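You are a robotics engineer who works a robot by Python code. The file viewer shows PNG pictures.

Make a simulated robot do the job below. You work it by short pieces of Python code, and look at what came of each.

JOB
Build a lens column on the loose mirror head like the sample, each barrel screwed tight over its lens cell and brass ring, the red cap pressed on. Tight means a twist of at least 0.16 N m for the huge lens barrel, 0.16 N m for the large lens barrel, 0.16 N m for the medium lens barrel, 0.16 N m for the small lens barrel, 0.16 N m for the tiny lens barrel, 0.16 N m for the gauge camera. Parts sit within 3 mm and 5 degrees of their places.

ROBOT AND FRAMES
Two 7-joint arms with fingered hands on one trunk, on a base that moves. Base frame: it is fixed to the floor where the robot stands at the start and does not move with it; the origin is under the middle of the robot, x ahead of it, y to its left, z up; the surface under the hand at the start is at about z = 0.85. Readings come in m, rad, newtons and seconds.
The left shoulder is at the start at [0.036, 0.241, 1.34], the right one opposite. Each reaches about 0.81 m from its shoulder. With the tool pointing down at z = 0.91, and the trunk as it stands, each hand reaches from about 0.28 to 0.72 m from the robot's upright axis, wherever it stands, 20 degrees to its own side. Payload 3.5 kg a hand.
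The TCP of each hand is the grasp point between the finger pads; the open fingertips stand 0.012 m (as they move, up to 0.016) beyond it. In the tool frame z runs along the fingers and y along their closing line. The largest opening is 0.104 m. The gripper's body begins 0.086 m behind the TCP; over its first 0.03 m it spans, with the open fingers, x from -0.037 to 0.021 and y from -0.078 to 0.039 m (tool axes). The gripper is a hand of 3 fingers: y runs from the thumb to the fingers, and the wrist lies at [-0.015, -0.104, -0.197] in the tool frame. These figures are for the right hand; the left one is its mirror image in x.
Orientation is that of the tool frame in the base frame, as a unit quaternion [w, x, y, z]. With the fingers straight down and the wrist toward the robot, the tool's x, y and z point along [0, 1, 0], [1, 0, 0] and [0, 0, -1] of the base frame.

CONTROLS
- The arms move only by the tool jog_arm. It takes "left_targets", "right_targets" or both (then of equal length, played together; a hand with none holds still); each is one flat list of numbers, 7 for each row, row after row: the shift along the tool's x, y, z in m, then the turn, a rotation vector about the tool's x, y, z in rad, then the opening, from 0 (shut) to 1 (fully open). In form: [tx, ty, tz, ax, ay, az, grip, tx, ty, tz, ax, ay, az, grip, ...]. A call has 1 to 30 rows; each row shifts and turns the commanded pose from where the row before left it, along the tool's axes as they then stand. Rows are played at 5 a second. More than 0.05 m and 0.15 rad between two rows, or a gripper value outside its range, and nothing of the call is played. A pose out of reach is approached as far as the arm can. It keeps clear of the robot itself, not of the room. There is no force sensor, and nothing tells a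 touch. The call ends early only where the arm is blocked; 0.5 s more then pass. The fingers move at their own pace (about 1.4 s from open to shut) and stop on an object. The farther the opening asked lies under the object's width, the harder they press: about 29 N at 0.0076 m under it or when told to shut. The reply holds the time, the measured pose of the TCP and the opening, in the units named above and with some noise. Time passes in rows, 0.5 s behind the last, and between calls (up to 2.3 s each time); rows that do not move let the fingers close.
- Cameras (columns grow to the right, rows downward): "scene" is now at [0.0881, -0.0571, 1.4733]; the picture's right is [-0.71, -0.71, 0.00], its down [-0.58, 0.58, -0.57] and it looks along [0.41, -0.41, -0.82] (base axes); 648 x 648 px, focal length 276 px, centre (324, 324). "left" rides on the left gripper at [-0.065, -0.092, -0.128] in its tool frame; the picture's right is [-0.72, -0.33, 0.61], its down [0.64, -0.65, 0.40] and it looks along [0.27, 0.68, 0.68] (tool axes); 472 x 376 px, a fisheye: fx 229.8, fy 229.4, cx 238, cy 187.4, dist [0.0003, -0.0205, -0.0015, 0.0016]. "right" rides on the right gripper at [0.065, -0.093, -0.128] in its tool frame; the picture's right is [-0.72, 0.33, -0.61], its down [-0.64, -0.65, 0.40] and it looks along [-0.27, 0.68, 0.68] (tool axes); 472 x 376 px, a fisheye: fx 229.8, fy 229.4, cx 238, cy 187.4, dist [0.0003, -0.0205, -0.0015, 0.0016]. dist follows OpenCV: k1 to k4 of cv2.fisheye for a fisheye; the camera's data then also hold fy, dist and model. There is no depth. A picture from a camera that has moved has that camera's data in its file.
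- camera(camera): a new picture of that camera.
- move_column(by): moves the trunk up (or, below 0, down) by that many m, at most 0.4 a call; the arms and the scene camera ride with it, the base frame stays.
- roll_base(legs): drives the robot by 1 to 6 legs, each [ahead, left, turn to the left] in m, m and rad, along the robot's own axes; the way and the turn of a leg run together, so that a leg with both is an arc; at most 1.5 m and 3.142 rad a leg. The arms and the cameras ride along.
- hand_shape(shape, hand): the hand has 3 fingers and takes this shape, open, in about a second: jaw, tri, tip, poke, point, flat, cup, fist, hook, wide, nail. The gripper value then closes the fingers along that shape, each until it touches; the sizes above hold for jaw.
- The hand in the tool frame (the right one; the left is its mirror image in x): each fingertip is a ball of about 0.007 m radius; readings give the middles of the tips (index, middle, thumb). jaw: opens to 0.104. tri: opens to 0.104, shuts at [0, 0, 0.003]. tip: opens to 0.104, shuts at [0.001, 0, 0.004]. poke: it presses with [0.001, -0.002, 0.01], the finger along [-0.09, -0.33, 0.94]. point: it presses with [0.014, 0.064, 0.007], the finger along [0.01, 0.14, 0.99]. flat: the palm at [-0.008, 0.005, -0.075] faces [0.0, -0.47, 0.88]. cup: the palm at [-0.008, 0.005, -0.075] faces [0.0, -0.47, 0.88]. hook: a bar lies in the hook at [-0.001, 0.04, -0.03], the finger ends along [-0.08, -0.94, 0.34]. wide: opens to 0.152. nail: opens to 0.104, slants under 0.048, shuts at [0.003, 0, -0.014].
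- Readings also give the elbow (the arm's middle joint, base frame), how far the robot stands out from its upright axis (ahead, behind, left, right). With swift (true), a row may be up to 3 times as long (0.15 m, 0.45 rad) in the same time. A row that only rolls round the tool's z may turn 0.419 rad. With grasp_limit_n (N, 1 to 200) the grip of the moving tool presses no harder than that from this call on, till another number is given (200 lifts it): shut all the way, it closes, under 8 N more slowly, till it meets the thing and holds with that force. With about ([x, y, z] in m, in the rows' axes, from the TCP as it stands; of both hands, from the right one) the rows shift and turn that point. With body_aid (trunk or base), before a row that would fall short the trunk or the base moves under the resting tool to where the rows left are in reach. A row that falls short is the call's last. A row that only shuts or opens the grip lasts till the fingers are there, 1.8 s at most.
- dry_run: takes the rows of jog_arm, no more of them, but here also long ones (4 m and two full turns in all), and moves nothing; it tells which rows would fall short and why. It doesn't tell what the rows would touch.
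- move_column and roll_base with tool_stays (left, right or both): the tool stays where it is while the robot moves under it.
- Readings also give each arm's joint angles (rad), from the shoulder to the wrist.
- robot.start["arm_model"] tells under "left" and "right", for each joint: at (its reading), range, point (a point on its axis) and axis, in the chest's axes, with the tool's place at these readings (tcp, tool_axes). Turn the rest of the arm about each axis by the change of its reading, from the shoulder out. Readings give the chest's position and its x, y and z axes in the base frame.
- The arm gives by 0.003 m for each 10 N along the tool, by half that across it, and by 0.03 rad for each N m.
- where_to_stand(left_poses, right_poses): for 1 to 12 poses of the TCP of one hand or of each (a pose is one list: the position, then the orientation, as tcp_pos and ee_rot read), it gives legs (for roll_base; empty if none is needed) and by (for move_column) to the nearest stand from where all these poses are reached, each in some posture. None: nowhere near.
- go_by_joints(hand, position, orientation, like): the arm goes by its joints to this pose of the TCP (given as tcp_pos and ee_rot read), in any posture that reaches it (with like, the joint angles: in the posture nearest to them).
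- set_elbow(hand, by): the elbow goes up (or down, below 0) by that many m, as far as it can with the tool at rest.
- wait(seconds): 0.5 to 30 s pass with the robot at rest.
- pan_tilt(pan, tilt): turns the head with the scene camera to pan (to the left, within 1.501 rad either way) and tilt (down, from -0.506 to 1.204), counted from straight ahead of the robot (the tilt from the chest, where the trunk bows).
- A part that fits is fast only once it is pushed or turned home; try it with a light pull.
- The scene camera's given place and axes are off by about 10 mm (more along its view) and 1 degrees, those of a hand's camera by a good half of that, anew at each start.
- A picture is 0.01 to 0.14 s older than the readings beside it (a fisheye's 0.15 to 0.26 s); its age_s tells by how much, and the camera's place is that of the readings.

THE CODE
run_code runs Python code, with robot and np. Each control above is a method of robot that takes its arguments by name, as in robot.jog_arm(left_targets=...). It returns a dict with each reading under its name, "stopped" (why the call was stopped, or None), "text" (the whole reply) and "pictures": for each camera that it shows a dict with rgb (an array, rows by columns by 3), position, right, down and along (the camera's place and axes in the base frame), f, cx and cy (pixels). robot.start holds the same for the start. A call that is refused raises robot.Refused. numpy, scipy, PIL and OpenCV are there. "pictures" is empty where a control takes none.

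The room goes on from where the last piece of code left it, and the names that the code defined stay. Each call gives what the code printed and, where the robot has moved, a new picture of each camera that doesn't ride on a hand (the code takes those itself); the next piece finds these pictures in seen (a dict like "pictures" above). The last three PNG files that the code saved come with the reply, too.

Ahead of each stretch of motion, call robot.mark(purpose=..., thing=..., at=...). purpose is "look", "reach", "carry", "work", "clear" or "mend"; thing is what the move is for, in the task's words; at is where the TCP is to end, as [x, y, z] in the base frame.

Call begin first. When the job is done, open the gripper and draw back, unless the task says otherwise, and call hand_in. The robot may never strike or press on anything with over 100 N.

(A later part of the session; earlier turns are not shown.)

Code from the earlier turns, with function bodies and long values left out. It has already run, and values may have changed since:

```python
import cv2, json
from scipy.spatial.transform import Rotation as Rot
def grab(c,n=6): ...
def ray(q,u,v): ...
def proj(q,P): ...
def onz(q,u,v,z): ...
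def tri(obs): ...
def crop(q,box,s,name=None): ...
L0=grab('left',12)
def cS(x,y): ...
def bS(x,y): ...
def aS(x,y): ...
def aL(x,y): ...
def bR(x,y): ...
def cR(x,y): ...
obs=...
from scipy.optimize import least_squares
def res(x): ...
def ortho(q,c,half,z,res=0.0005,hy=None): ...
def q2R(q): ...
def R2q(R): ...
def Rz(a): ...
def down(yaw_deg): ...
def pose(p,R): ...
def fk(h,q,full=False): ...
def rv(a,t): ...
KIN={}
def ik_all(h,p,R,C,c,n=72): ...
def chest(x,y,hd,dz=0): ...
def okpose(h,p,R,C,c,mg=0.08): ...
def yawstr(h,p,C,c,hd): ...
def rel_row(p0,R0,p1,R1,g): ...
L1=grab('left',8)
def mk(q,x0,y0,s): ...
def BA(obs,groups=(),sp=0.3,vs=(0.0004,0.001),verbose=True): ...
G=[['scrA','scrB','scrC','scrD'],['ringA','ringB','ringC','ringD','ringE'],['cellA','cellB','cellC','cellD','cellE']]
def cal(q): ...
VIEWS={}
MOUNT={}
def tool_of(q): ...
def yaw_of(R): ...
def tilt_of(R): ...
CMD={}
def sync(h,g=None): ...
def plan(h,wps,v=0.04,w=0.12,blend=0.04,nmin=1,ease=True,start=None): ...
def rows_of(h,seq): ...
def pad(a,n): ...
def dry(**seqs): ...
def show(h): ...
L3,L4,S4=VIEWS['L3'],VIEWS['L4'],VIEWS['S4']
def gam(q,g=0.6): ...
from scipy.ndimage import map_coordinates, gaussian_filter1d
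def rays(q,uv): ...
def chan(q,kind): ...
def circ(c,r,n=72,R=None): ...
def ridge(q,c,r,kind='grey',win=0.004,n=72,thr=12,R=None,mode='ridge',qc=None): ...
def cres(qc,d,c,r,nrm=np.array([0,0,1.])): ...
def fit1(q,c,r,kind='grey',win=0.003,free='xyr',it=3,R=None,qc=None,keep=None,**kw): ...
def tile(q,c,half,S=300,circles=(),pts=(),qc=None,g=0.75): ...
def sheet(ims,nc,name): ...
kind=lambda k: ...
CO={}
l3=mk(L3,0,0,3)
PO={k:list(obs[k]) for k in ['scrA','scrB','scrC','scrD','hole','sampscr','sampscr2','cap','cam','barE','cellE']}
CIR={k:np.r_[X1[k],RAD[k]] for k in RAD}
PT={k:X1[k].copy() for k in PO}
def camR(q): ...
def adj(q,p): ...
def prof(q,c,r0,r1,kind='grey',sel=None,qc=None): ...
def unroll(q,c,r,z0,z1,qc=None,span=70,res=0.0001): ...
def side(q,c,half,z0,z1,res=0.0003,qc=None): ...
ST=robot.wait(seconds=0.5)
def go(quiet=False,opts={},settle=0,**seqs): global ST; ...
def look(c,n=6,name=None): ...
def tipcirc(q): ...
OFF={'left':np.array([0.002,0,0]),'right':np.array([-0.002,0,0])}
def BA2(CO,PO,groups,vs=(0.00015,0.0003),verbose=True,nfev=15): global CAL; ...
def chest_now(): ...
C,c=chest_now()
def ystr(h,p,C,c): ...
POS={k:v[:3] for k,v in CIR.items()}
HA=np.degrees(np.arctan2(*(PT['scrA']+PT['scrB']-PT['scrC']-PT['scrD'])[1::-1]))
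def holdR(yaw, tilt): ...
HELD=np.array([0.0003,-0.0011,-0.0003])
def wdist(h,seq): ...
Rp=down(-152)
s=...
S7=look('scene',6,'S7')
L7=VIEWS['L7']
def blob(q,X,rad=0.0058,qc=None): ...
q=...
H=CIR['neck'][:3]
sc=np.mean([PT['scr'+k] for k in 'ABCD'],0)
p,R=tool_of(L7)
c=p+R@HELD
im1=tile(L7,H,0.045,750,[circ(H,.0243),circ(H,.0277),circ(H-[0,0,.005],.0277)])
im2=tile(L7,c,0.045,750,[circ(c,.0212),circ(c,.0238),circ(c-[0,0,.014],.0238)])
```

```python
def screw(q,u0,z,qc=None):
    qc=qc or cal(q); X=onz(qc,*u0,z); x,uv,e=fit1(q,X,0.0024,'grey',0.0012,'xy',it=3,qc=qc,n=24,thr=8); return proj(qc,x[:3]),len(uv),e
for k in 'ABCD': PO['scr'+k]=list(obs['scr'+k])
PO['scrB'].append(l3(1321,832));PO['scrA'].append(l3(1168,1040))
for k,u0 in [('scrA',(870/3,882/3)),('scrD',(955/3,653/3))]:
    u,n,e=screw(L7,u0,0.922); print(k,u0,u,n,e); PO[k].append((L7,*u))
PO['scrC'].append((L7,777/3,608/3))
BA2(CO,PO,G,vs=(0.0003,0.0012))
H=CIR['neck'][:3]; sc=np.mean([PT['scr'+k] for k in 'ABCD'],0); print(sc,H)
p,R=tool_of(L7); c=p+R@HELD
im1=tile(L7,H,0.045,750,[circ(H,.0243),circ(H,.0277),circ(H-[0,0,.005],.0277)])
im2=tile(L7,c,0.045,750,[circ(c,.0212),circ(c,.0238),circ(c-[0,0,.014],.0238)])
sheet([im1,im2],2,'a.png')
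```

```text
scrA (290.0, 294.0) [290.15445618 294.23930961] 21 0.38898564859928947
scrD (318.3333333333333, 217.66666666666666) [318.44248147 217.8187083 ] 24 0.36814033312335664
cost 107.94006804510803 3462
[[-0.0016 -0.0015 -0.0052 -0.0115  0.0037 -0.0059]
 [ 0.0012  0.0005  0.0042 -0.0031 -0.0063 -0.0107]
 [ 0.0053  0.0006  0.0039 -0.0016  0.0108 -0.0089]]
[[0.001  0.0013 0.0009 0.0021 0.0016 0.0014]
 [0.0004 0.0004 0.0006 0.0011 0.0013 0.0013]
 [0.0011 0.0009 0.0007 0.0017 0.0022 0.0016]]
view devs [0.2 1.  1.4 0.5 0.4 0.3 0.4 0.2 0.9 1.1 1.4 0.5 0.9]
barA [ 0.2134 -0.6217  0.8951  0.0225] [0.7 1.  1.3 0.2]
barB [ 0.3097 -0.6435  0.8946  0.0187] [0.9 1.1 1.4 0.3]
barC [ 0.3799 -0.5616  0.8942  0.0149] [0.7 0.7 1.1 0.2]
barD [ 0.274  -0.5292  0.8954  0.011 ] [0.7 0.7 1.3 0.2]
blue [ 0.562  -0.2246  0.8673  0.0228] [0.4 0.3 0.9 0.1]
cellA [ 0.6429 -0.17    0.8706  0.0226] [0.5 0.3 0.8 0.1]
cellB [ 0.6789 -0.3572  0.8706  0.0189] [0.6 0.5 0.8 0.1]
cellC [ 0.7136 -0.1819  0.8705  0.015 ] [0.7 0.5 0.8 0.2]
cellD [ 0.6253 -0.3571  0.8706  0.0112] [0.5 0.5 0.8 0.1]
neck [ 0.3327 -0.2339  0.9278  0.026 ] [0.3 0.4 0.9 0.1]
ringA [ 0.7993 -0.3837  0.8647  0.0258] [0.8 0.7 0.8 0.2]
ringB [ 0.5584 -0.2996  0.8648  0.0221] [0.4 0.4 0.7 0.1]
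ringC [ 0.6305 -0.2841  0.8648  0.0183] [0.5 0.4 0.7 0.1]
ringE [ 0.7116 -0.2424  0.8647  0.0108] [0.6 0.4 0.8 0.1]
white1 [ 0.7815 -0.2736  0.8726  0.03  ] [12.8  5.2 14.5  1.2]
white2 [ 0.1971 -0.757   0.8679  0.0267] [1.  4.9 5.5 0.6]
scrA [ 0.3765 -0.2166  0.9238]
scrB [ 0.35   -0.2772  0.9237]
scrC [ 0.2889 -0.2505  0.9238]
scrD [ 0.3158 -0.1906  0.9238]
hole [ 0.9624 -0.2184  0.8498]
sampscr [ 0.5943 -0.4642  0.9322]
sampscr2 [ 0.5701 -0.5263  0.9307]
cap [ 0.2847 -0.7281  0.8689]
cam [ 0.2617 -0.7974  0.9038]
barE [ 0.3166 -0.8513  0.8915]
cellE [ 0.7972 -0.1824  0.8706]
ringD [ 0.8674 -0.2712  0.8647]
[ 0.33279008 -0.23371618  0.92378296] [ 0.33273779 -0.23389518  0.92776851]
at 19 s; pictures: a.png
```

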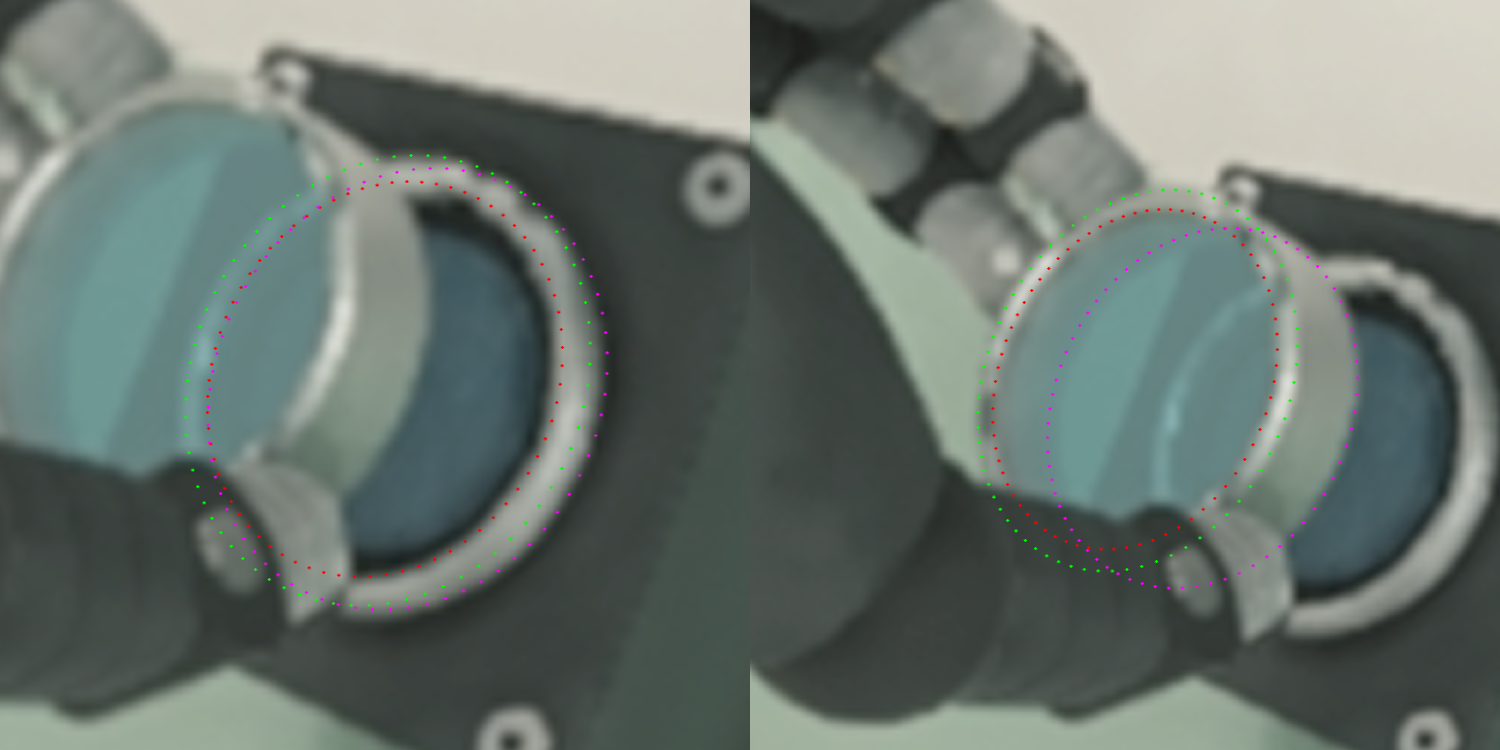

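```python
def az_keep(q,c,lo,hi,qc=None):
    """keep rim points whose azimuth, counted from the side facing the camera, is within lo..hi (deg)"""
    qc=qc or cal(q); c=np.asarray(c)[:3]; a0=np.arctan2(*(qc['position']-c)[1::-1])
    def f(uv):
        D=rays(q,uv)@camR(qc).T; Pn=qc['position']+D*((c[2]-qc['position'][2])/D[:,2])[:,None]-c
        a=np.degrees((np.arctan2(Pn[:,1],Pn[:,0])-a0+np.pi)%(2*np.pi)-np.pi); return (a>lo)&(a<hi)
    return f
def head_from_screws(q,ks,free='xy',us=None):
    qc=cal(q); U=[screw(q,proj(qc,PT['scr'+k]),PT['scr'+k][2])[0] for k in ks] if us is None else us; n=len(free)
    f=lambda d:np.concatenate([proj(qc,PT['scr'+k]+np.r_[d,np.zeros(3-n)])-u for k,u in zip(ks,U)])
    s=least_squares(f,np.zeros(n),x_scale=1e-3); return np.r_[s.x,np.zeros(3-n)],np.round(s.fun,2)
L6=VIEWS['L6']; p6,R6=tool_of(L6); x,uv,e=fit1(L6,CIR['cellA'][:3],CIR['cellA'][3],'grey',0.003,'xy'); HELD=R6.T@(x[:3]-p6); print('held L6',HELD)
x,uv,e=fit1(L6,x[:3],CIR['cellA'][3],'grey',0.003,'xyz'); print('held L6 xyz',R6.T@(x[:3]-p6))
p,R=tool_of(L7); c=p+R@HELD
x,uv,e=fit1(L7,c,0.0226,'grey',0.002,'xy',thr=8); print('held L7',R.T@(x[:3]-p),len(uv),e)
xb,uvb,e=fit1(L7,c-[0,0,.014],0.0238,'grey',0.002,'xy',mode='down',thr=6,keep=az_keep(L7,c-[0,0,.014],-25,70)); print('bottom',R.T@(xb[:3]-p),len(uvb),e)
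print('screws',head_from_screws(L7,'AD'),head_from_screws(L7,'AD','xyz'))
xn,uvn,e=fit1(L7,H,0.0238,'grey',0.002,'xyr',mode='up',thr=6,keep=az_keep(L7,H,-70,100)); print('neck inner',xn-np.r_[H,0],len(uvn),e)
sheet([tile(L7,H,0.045,750,pts=uvn),tile(L7,c,0.045,750,pts=np.r_[uv,uvb])],2,'a.png')
S7=VIEWS['S7']; x,uv,e=fit1(S7,c,0.0226,'grey',0.003,'xy',thr=8); print('scene cell',x[:3]-c,len(uv),e, 'screws',head_from_screws(S7,'ACD'))
```

```text
held L6 [-0.00046497 -0.00185774 -0.00127916]
held L6 xyz [-4.85587320e-05 -9.91511076e-04 -2.82994612e-04]
held L7 [-0.00026707 -0.00213871 -0.00127871] 28 0.2950588544569968
bottom [-0.00015492 -0.0011002   0.01271558] 17 0.17948513187492982
screws (array([ 0.00023489, -0.0004837 ,  0.        ]), array([ 0.13, -0.1 , -0.11,  0.12])) (array([ 0.00035883, -0.0002472 ,  0.00061718]), array([ 0.07,  0.03, -0.07, -0.02]))
neck inner [ 0.00043124 -0.00088375  0.          0.02432271] 31 0.21931174504042422
scene cell [-1.64272978e-03 -2.38668048e-05  0.00000000e+00] 38 0.3188129293541978 screws (array([ 1.00709197e-04, -5.54396935e-05,  0.00000000e+00]), array([-0.01, -0.05, -0.09,  0.33,  0.1 , -0.26]))
at 19 s; pictures: a.png
```

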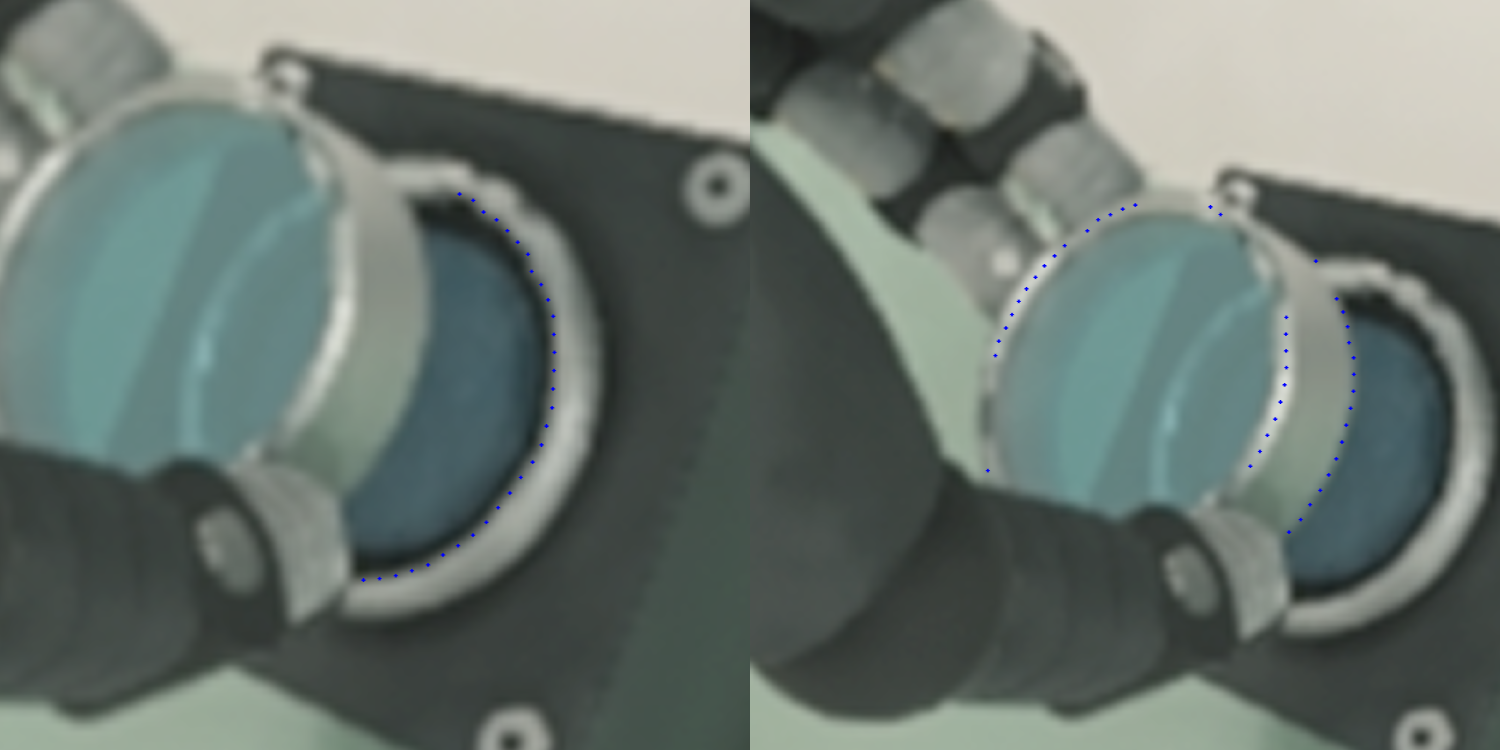

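```python
HELD=np.array([-0.0002,-0.0015,-0.0008])
sync('left'); T=H+[0.0003,-0.0004,0]
go(left=plan('left',[(T+[0,0,0.014+0.003]-Rp@HELD,Rp,None)],v=0.012),settle=3)
L8=look('left',8,'L8'); S8=look('scene',8,'S8')
p,R=tool_of(L8); c=p+R@HELD; print(c-H)
print('screws',head_from_screws(L8,'AD'),head_from_screws(L8,'AD','xyz'))
x,uv,e=fit1(L8,c,0.0226,'grey',0.002,'xy',thr=8); print('held',R.T@(x[:3]-p),x[:3]-H,len(uv),e)
x2,uv2,e=fit1(S8,c,0.0226,'grey',0.002,'xy',thr=8); print('scene cell',x2[:3]-H,len(uv2),e, 'screws',head_from_screws(S8,'ACD'))
sheet([tile(L8,H+[0,0,.008],0.045,750),tile(S8,H+[0,0,.008],0.045,750),tile(L8,H+[0,0,.008],0.045,750,[circ(T,.0243),circ(T,.0277),circ(c-[0,0,.014],.0238)],uv),tile(S8,H+[0,0,.008],0.045,750,[circ(H,.0243),circ(H,.0277),circ(c-[0,0,.014],.0238)],uv2)],2,'a.png')
```

```text
left t 20.5 cmd [ 0.3318 -0.2352  0.944 ] read-cmd [ 0.1  0.1 -1.9] cam-cmd [ 0.1  0.  -0.4] rot [ 0.03  0.26 -0.1 ] yaw -152.1 w 0.0387
   tips [[-0.0057, 0.0254, 0.0042], [0.0111, 0.0252, 0.0039], [0.0002, -0.0309, 0.0027]] q [1.377, 0.927, -1.543, 2.314, 1.52, -0.923, -0.391] elb [0.6075, 0.0212, 1.1586]
[ 0.00043451 -0.00036847  0.01661422]
screws (array([-0.00012175, -0.00051224,  0.        ]), array([ 0.2 , -0.27, -0.12,  0.31])) (array([ 1.24631571e-04, -3.20982632e-05,  1.05421012e-03]), array([ 0.04,  0.02, -0.05, -0.01]))
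held [-0.00028234 -0.00146788 -0.00079967] [ 0.00036759 -0.00031074  0.01661422] 40 0.246834350732587
scene cell [5.67110338e-06 1.62642088e-04 1.66142204e-02] 32 0.2795259519170324 screws (array([ 1.48488322e-04, -4.13878624e-05,  0.00000000e+00]), array([-0.03, -0.08, -0.09,  0.32,  0.11, -0.23]))
at 21 s; pictures: scene, a.png
```

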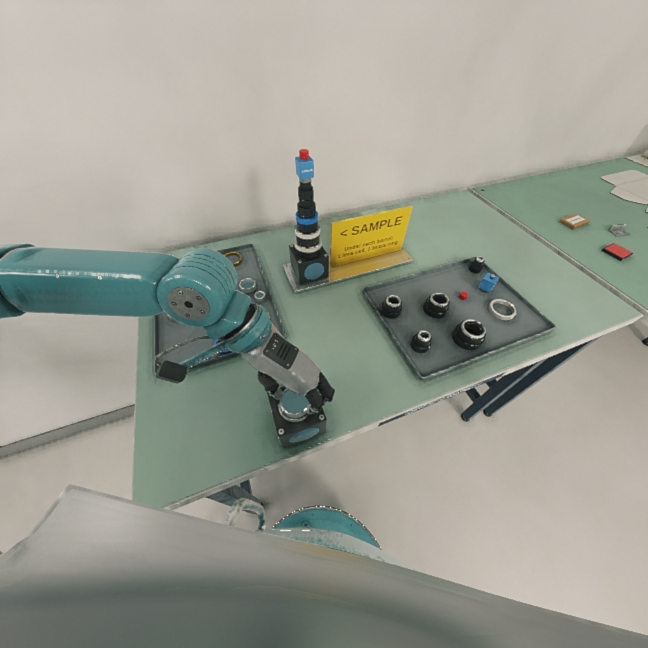

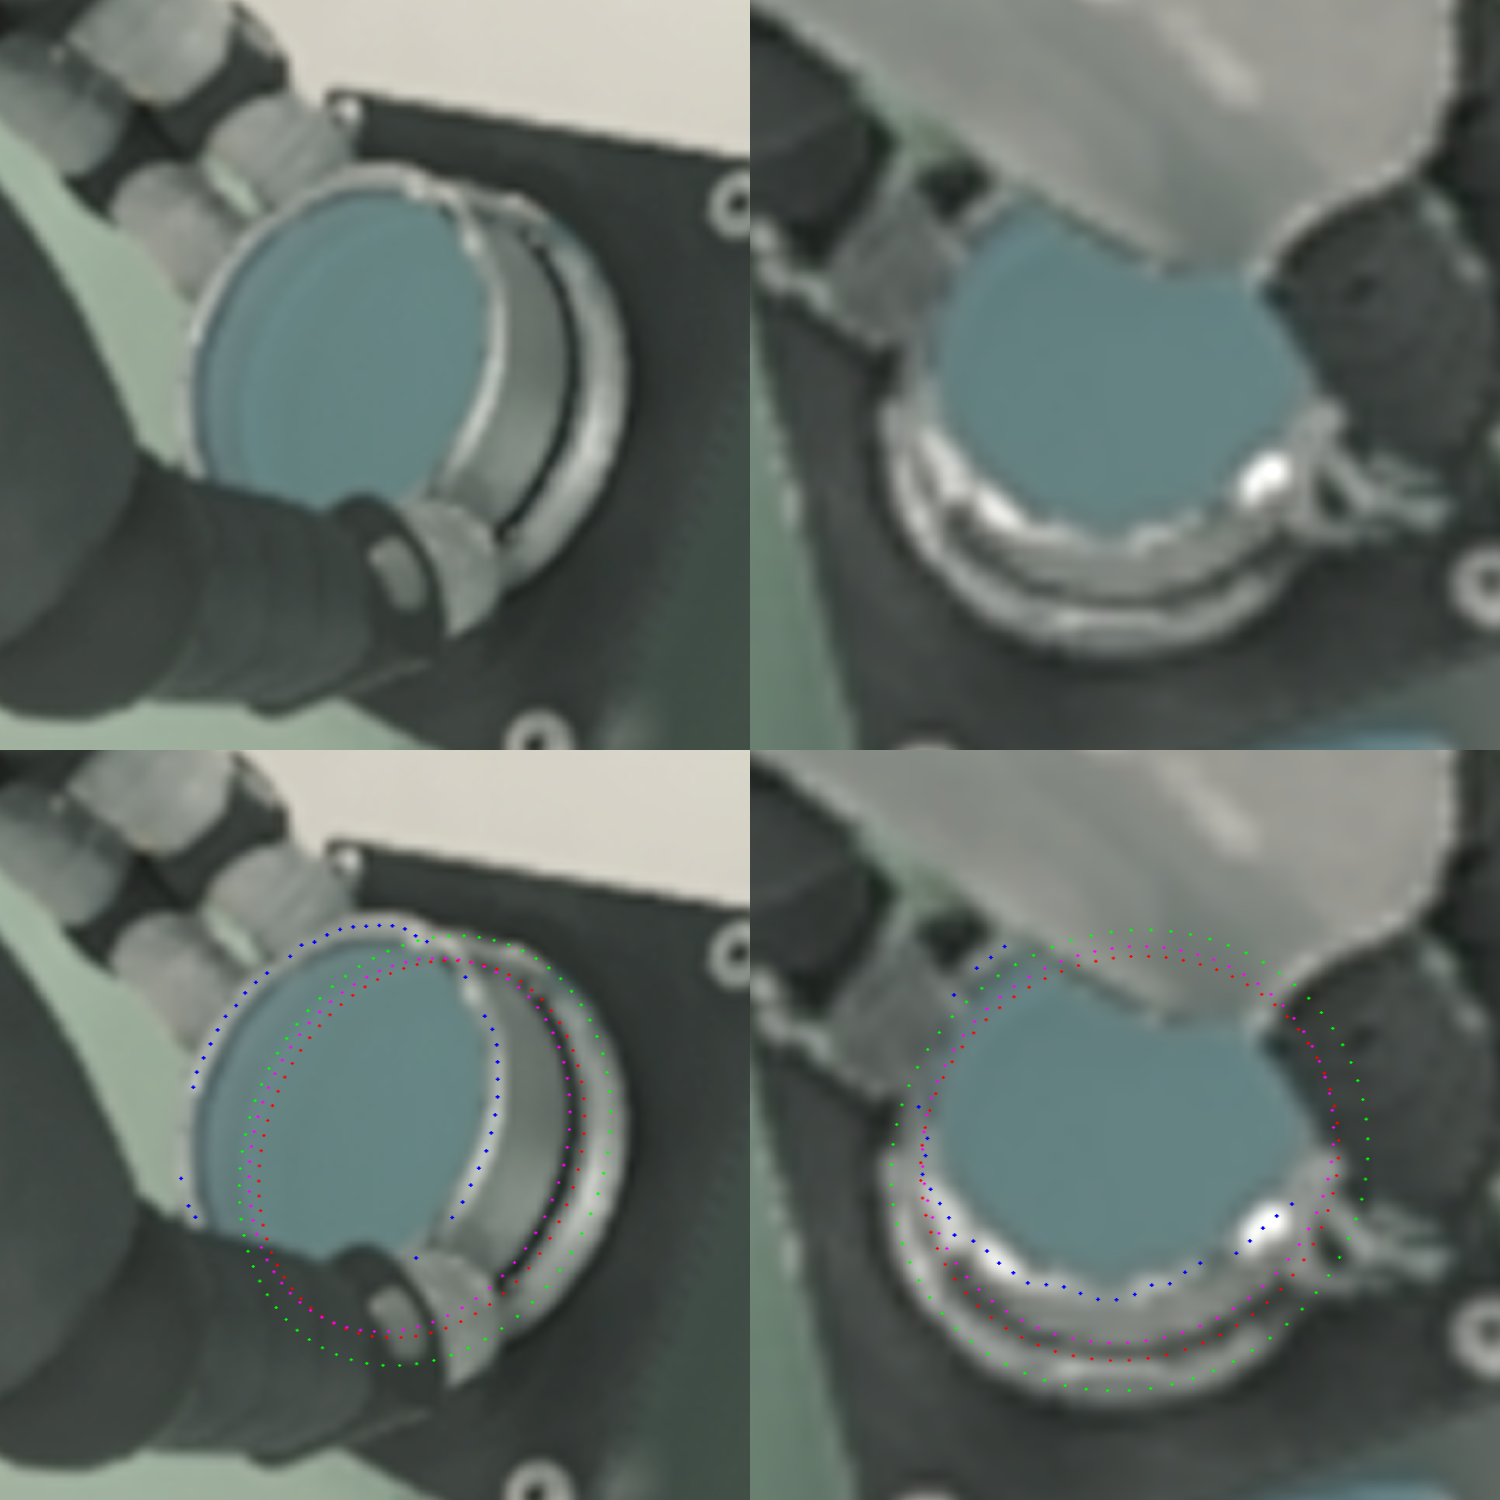

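```python
p,R,g=CMD['left']
go(left=plan('left',[(p+[-0.0002,-0.0001,-0.0058],None,None)],v=0.0025,ease=False),settle=2)
L9=look('left',8,'L9'); p,R=tool_of(L9); c=p+R@HELD; print(c-H)
print('screws',head_from_screws(L9,'AD'),head_from_screws(L9,'AD','xyz'))
x,uv,e=fit1(L9,c,0.0226,'grey',0.002,'xy',thr=8); print('held',R.T@(x[:3]-p),x[:3]-H,len(uv),e)
sheet([tile(L9,H+[0,0,.008],0.045,750),tile(look('scene'),H+[0,0,.008],0.045,750)],2,'a.png')
```

```text
left t 21.6 cmd [ 0.3316 -0.2353  0.9382] read-cmd [-0.3 -0.  -0.2] cam-cmd [ 0.2  0.7 -1.3] rot [-0.06  0.38 -0.31] yaw -152.3 w 0.0391
   tips [[-0.0057, 0.0254, 0.0042], [0.011, 0.0242, 0.0041], [0.0002, -0.0309, 0.0027]] q [1.365, 0.923, -1.55, 2.309, 1.506, -0.915, -0.396] elb [0.6077, 0.0165, 1.1548]
[0.00029318 0.00022958 0.00987123]
screws (array([0.00059337, 0.0006056 , 0.        ]), array([ 0.22,  0.31, -0.29, -0.31])) (array([ 0.00044646,  0.00031917, -0.00060579]), array([ 0.31,  0.13, -0.34, -0.11]))
held [-0.00062873 -0.00197244 -0.00080209] [0.00051232 0.00082875 0.00987123] 36 0.3259749150282219
at 22 s; pictures: scene, a.png
```

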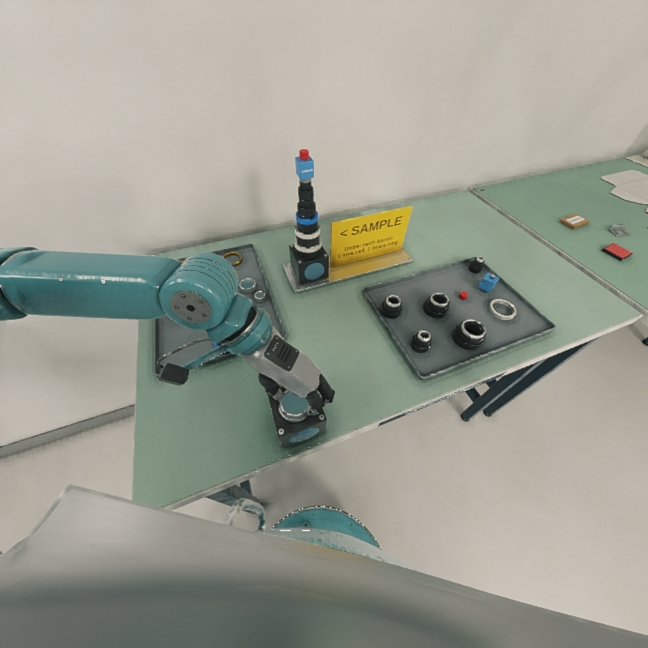

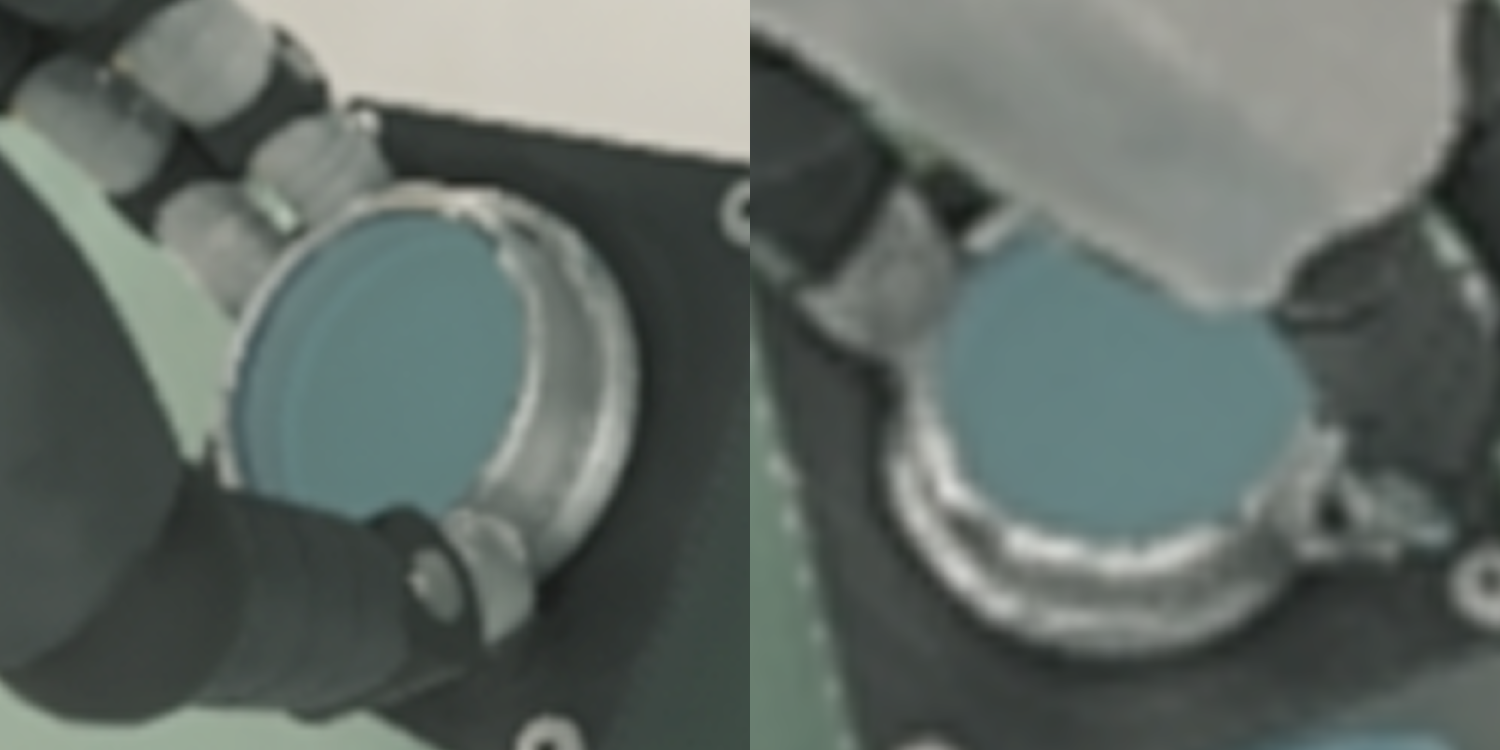

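```python
S9=look('scene',8,'S9'); print('scene screws',head_from_screws(S9,'ACD'),S9['position'],S8['position'],S9['along'],S8['along'])
rq=look('right',1); print('right',np.round((tool_of(rq)[0]-CMD['right'][0])*1e3,2),np.degrees(Rot.from_matrix(tool_of(rq)[1]@CMD['right'][1].T).as_rotvec()))
robot.mark(purpose="clear",thing="huge lens cell",at=[float(H[0]),float(H[1]),0.97])
p,R,g=CMD['left']
go(left=[(p,R,0.58)]+plan('left',[(p+[0,0,0.03],None,0.66)],v=0.02,start=[p,R,0.58]),settle=2)
L10=look('left',8,'L10'); S10=look('scene',8,'S10')
d,_=head_from_screws(L10,'AD'); print(d,head_from_screws(L10,'AD','xyz'))
x,uv,e=fit1(L10,H+d+[0,0,.008],0.0226,'grey',0.003,'xy',thr=8); print(x[:3]-H-d,len(uv),e)
x2,uv2,e=fit1(S10,H+[0,0,.008],0.0226,'grey',0.003,'xy',thr=8); print(x2[:3]-H,len(uv2),e,head_from_screws(S10,'ACD'))
sheet([tile(L10,H+[0,0,.008],0.045,750,pts=uv),tile(S10,H+[0,0,.008],0.045,750,pts=uv2)],2,'a.png')
```

```text
scene screws (array([ 1.39644983e-04, -1.19057567e-05,  0.00000000e+00]), array([-0.04, -0.06, -0.09,  0.34,  0.13, -0.26])) [ 0.1788 -0.1499  1.3576] [ 0.1789 -0.1501  1.3576] [ 0.4502 -0.4269 -0.7843] [ 0.4502 -0.4267 -0.7844]
right [ 0.73 -0.32  0.03] [0.03426082 0.03866379 0.05758728]
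left t 24.0 cmd [ 0.3316 -0.2353  0.9682] read-cmd [-0.3  0.4 -1.5] cam-cmd [-0.5  1.3 -1.2] rot [ 0.08  0.36 -0.26] yaw -152.3 w 0.068
   tips [[-0.0059, 0.0407, 0.0039], [0.0112, 0.0414, 0.0041], [0.0005, -0.0417, 0.0028]] q [1.449, 0.93, -1.527, 2.339, 1.587, -0.948, -0.365] elb [0.6084, 0.0162, 1.1743]
[-0.0002947  0.0009911  0.       ] (array([-0.00032234,  0.00093775, -0.00013573]), array([ 0.08,  0.03, -0.09, -0.03]))
[0.00012833 0.00011783 0.008     ] 57 0.351289039402683
[1.02700435e-03 1.87863945e-05 8.00000000e-03] 69 0.28513313170193344 (array([ 0.00014182, -0.00011497,  0.        ]), array([-0.01, -0.07, -0.09,  0.33,  0.1 , -0.24]))
at 24 s; pictures: scene, a.png
```

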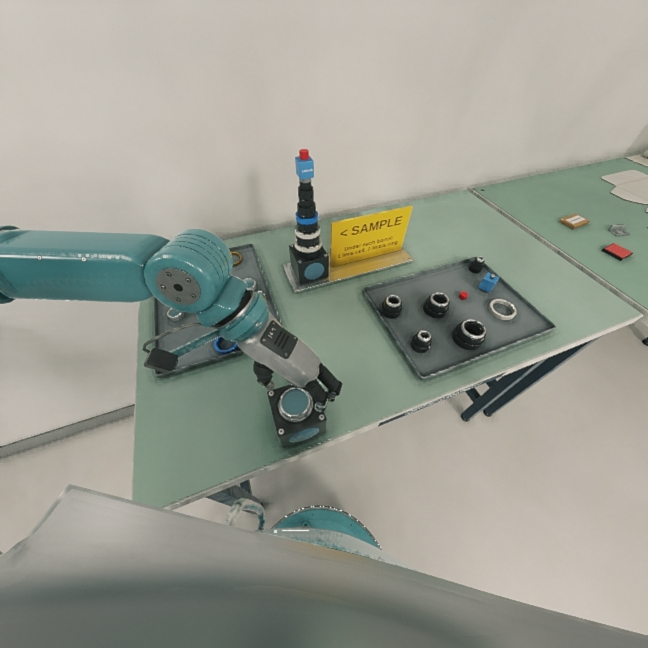

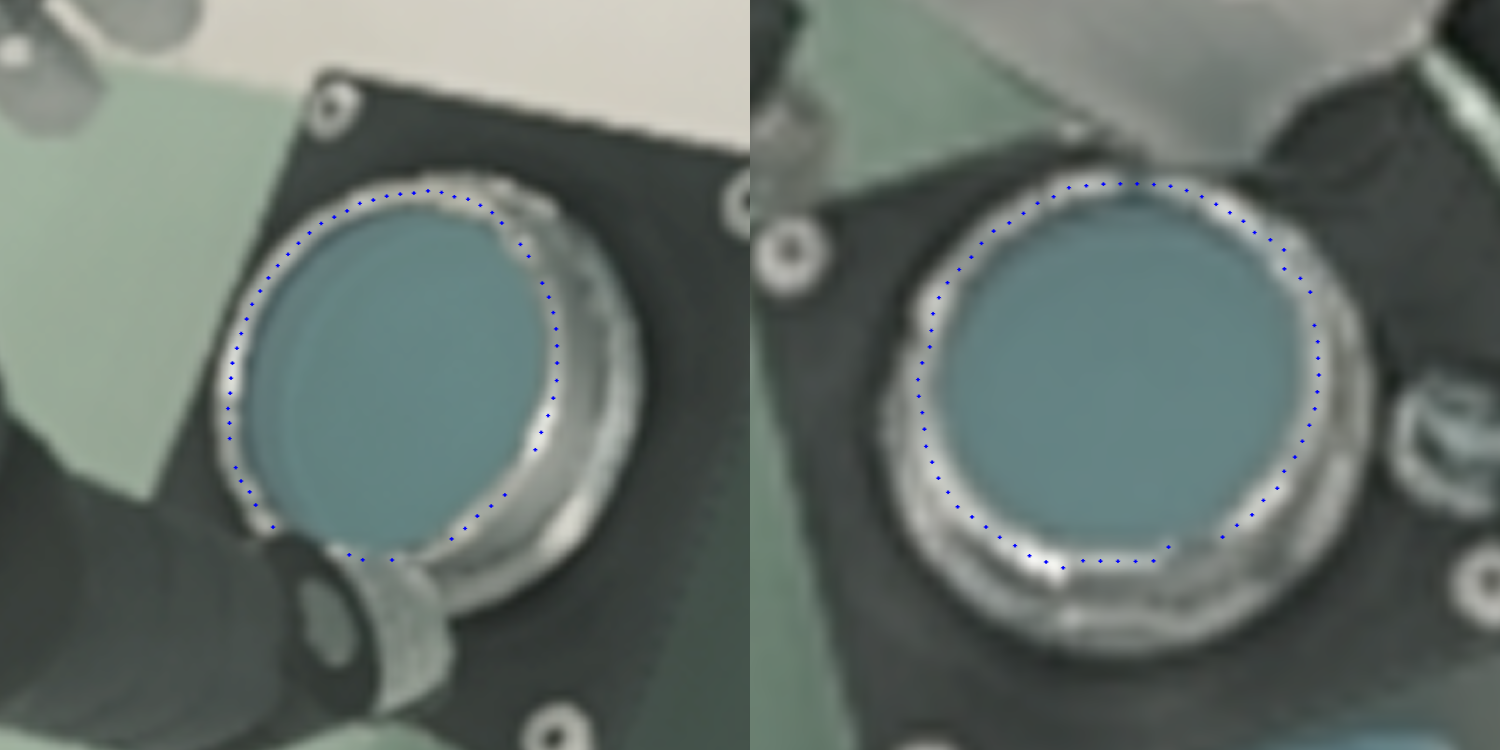

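```python
def with_tool(q,p,R):
    t,Rm=MOUNT[q['cam']]; q2=dict(q); Rc=R@Rm; q2['position']=p+R@t; q2['right'],q2['down'],q2['along']=Rc.T; q2['_R']=Rc; return q2
Gr=Rot.from_rotvec(np.radians([-0.1,0.18,-0.2])).as_matrix()
p10=CMD['left'][0]; cmds={'L8':p10+[0.0002,0.0001,-0.03+0.0058],'L9':p10-[0,0,0.03],'L10':p10}
for k,pp in cmds.items():
    q=with_tool(VIEWS[k],pp,Gr@Rp); print(k,head_from_screws(q,'AD')[0].round(5),head_from_screws(q,'AD','xyz')[0].round(5))
q=with_tool(L10,p10,Gr@Rp); print(head_from_screws(q,'ACD','xyz'))
def fitN(items,x0,free='xyz'):
    """items: (calibrated view, uv, r, dz, weight); common centre"""
    x0=np.array(x0,float); ix=['xyz'.index(k) for k in free]; D=[rays(q,uv) for q,uv,*_ in items]
    def f(y):
        c=x0.copy();c[ix]=y; return np.concatenate([w*cres(q,d,c+[0,0,dz],r) for (q,uv,r,dz,w),d in zip(items,D)])
    s=least_squares(f,x0[ix],loss='cauchy',f_scale=0.35,x_scale=1e-3); c=x0.copy();c[ix]=s.x; return c,np.sqrt(np.mean(s.fun**2))
def shifted(qc,d): q=dict(qc); q['position']=qc['position']-d; return q
qa=shifted(cal(q),head_from_screws(q,'ACD','xyz')[0]); qs=shifted(cal(S10),head_from_screws(S10,'ACD')[0])
c,e=fitN([(qa,uv,0.0226,0,1),(qs,uv2,0.0226,0,1)],H+[0,0,.008]); print(c-H,e)
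sheet([unroll(q,c,0.0238,0.91,0.945,qa),unroll(q,H,0.0277,0.91,0.945,qa),unroll(L7,H,0.0277,0.91,0.945)],3,'a.png')
```

```text
L8 [-0.00023 -0.00076  0.     ] [ 9.0e-05 -1.2e-04  1.4e-03]
L9 [ 0.00012 -0.00048  0.     ] [ 0.00018 -0.00036  0.00027]
L10 [ 7.0e-05 -7.3e-04  0.0e+00] [ 0.00023 -0.00043  0.00077]
(array([ 0.00030119, -0.0007652 ,  0.00028933]), array([-0.02,  0.15,  0.37, -0.55, -0.29,  0.31]))
[0.00034091 0.00078068 0.00959818] 0.3003925879171116
at 24 s; pictures: a.png
```

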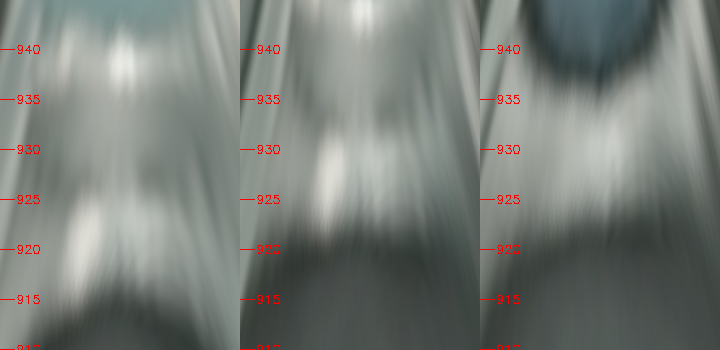

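```python
def fit_tilt(items,x0):
    D=[rays(q,uv) for q,uv,*_ in items]
    def f(y):
        n=np.array([y[3],y[4],1.]);n/=np.linalg.norm(n); return np.concatenate([w*cres(q,d,y[:3]+n*dz,r,n) for (q,uv,r,dz,w),d in zip(items,D)])
    s=least_squares(f,np.r_[x0,0,0],loss='cauchy',f_scale=0.35,x_scale=[1e-3]*3+[.02]*2); return s.x[:3],np.degrees(s.x[3:]).round(1),np.sqrt(np.mean(s.fun**2))
print(fit_tilt([(qa,uv,0.0226,0,1),(qs,uv2,0.0226,0,1)],c))
# my record of the command, corrected once by the registration above
CMD['left']=[p10+np.array([0,0.0005,-0.0005]),Gr@Rp,CMD['left'][2]]
def look(c,n=6,name=None,cmd=True):
    q=grab(c,n); q['cam']=c; q['_R']=camR(q)
    if c!='scene':
        q['tips']=np.array(ST[c+'_fingertips']); q['rep']=tool_of(q)
        if cmd: q=with_tool(q,CMD[c][0],CMD[c][1])
    if name: VIEWS[name]=q
    return q
LOG={'left':[],'right':[]}
def show(h):
    p=np.array(ST[h+'_tcp_pos']); pc,Rc=look(h,1)['rep']; rot=np.degrees(Rot.from_matrix(Rc@CMD[h][1].T).as_rotvec())
    LOG[h].append(np.r_[ST['t'],CMD[h][0],(p-CMD[h][0])*1e3,(pc-CMD[h][0])*1e3,rot])
    print(h,'t',ST['t'],'cmd',np.round(CMD[h][0],4),'read-cmd',np.round((p-CMD[h][0])*1e3,1),'cam-cmd',np.round((pc-CMD[h][0])*1e3,1),'rot',np.round(rot,2),'yaw %.1f'%yaw_of(Rc),'w',ST[h+'_width'])
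    print('   tips',ST[h+'_fingertips'],'q',ST[h+'_joint angles'],'elb',ST[h+'_elbow'])
def sync(h,g=None):
    p,R=look(h,1)['rep']; CMD[h]=[p,R,g if g is not None else CMD[h][2]]
POS={k:v[:3].copy() for k,v in CIR.items()}; POS.update({k:v.copy() for k,v in PT.items()})
R=down(-40); pk=POS['ringA']-R@OFF['left']
s=plan('left',[([0.55,-0.27,0.975],down(-85),None),([pk[0],pk[1],0.895],R,0.72)],v=0.04,w=0.13,blend=0.08)
print(wdist('left',s)); dry(left=s+plan('left',[([pk[0],pk[1],0.865],None,None)],start=s[-1]))
```

```text
(array([ 0.33301913, -0.23314995,  0.93711003]), array([-0.5,  1.5]), np.float64(0.25720042129184917))
[0.28 0.56]
19 rows: every row is in reach
at 24 s; pictures: scene
```

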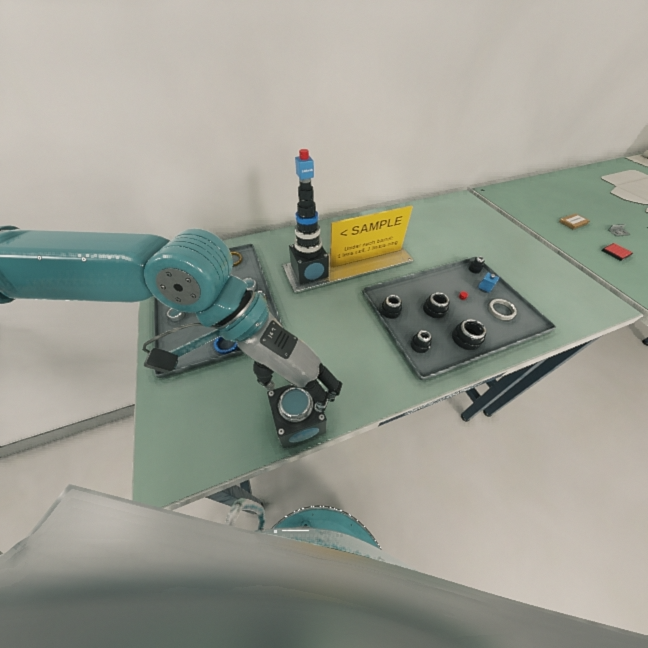

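```python
robot.mark(purpose="reach",thing="huge brass ring",at=[float(pk[0]),float(pk[1]),0.866])
s=plan('left',[([0.55,-0.27,0.975],down(-85),None),([pk[0],pk[1],0.895],R,0.6)],v=0.04,w=0.13,blend=0.08)
go(left=s,settle=3)
q=look('left',6,'L11')
for k in ['ringA','cellB','ringD','white1']:
    try:
        x,uv,e=fit1(q,POS[k],CIR[k][3] if k in CIR else .0146,kind(k),0.004,'xy'); print(k,np.round((x[:3]-POS[k])*1e3,1),len(uv),e)
    except Exception as ex: print(k,ex)
def gridortho(q,c,half,z,res,hy=None,step=0.01):
    im=ortho(gam(cal(q)),c,half,z,res,hy).copy(); hy=hy or half
    for d in np.arange(-0.3,0.3,step):
        cv2.line(im,(0,int((half-d)/res)),(8,int((half-d)/res)),(255,0,0),1); cv2.line(im,(int((hy-d)/res),0),(int((hy-d)/res),8),(255,0,0),1)
    return im
def draw_tips(im,c,half,res,p,R,tips,hy=None):
    hy=hy or half
    for t in tips:
        X=p+R@np.array(t); cv2.circle(im,(int((hy-(X[1]-c[1]))/res),int((half-(X[0]-c[0]))/res)),int(0.007/res),(255,0,255),1)
    return im
c=POS['ringA']
sheet([draw_tips(gridortho(v,c,0.075,0.866,0.0002),c,0.075,0.0002,*CMD['left'][:2],q['tips']) for v in [q,L0]],2,'a.png');crop(q,(0,0,472,376),3,'b.png')
```

```text
left t 28.3 cmd [ 0.798  -0.3853  0.895 ] read-cmd [ 1.2 -0.   2. ] cam-cmd [ 1.6 -1.2  2.1] rot [-0.21  0.04  0.06] yaw -39.9 w 0.0636
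   tips [[-0.0061, 0.0386, 0.004], [0.0105, 0.0389, 0.0044], [0.0, -0.0387, 0.0032]] q [1.412, 0.602, -1.44, 0.749, 1.105, -0.808, 0.564] elb [0.5787, -0.0775, 1.1498]
ringA [-2.7 -0.1  0. ] 60 0.32286199721678494
cellB [-1.5 -0.2  0. ] 66 0.32101823659047296
ringD [-1.7 -1.   0. ] 72 0.1584807263081993
white1 [-0.5 -6.3  0. ] 31 0.3673717454170151
at 28 s; pictures: scene, a.png, b.png
```

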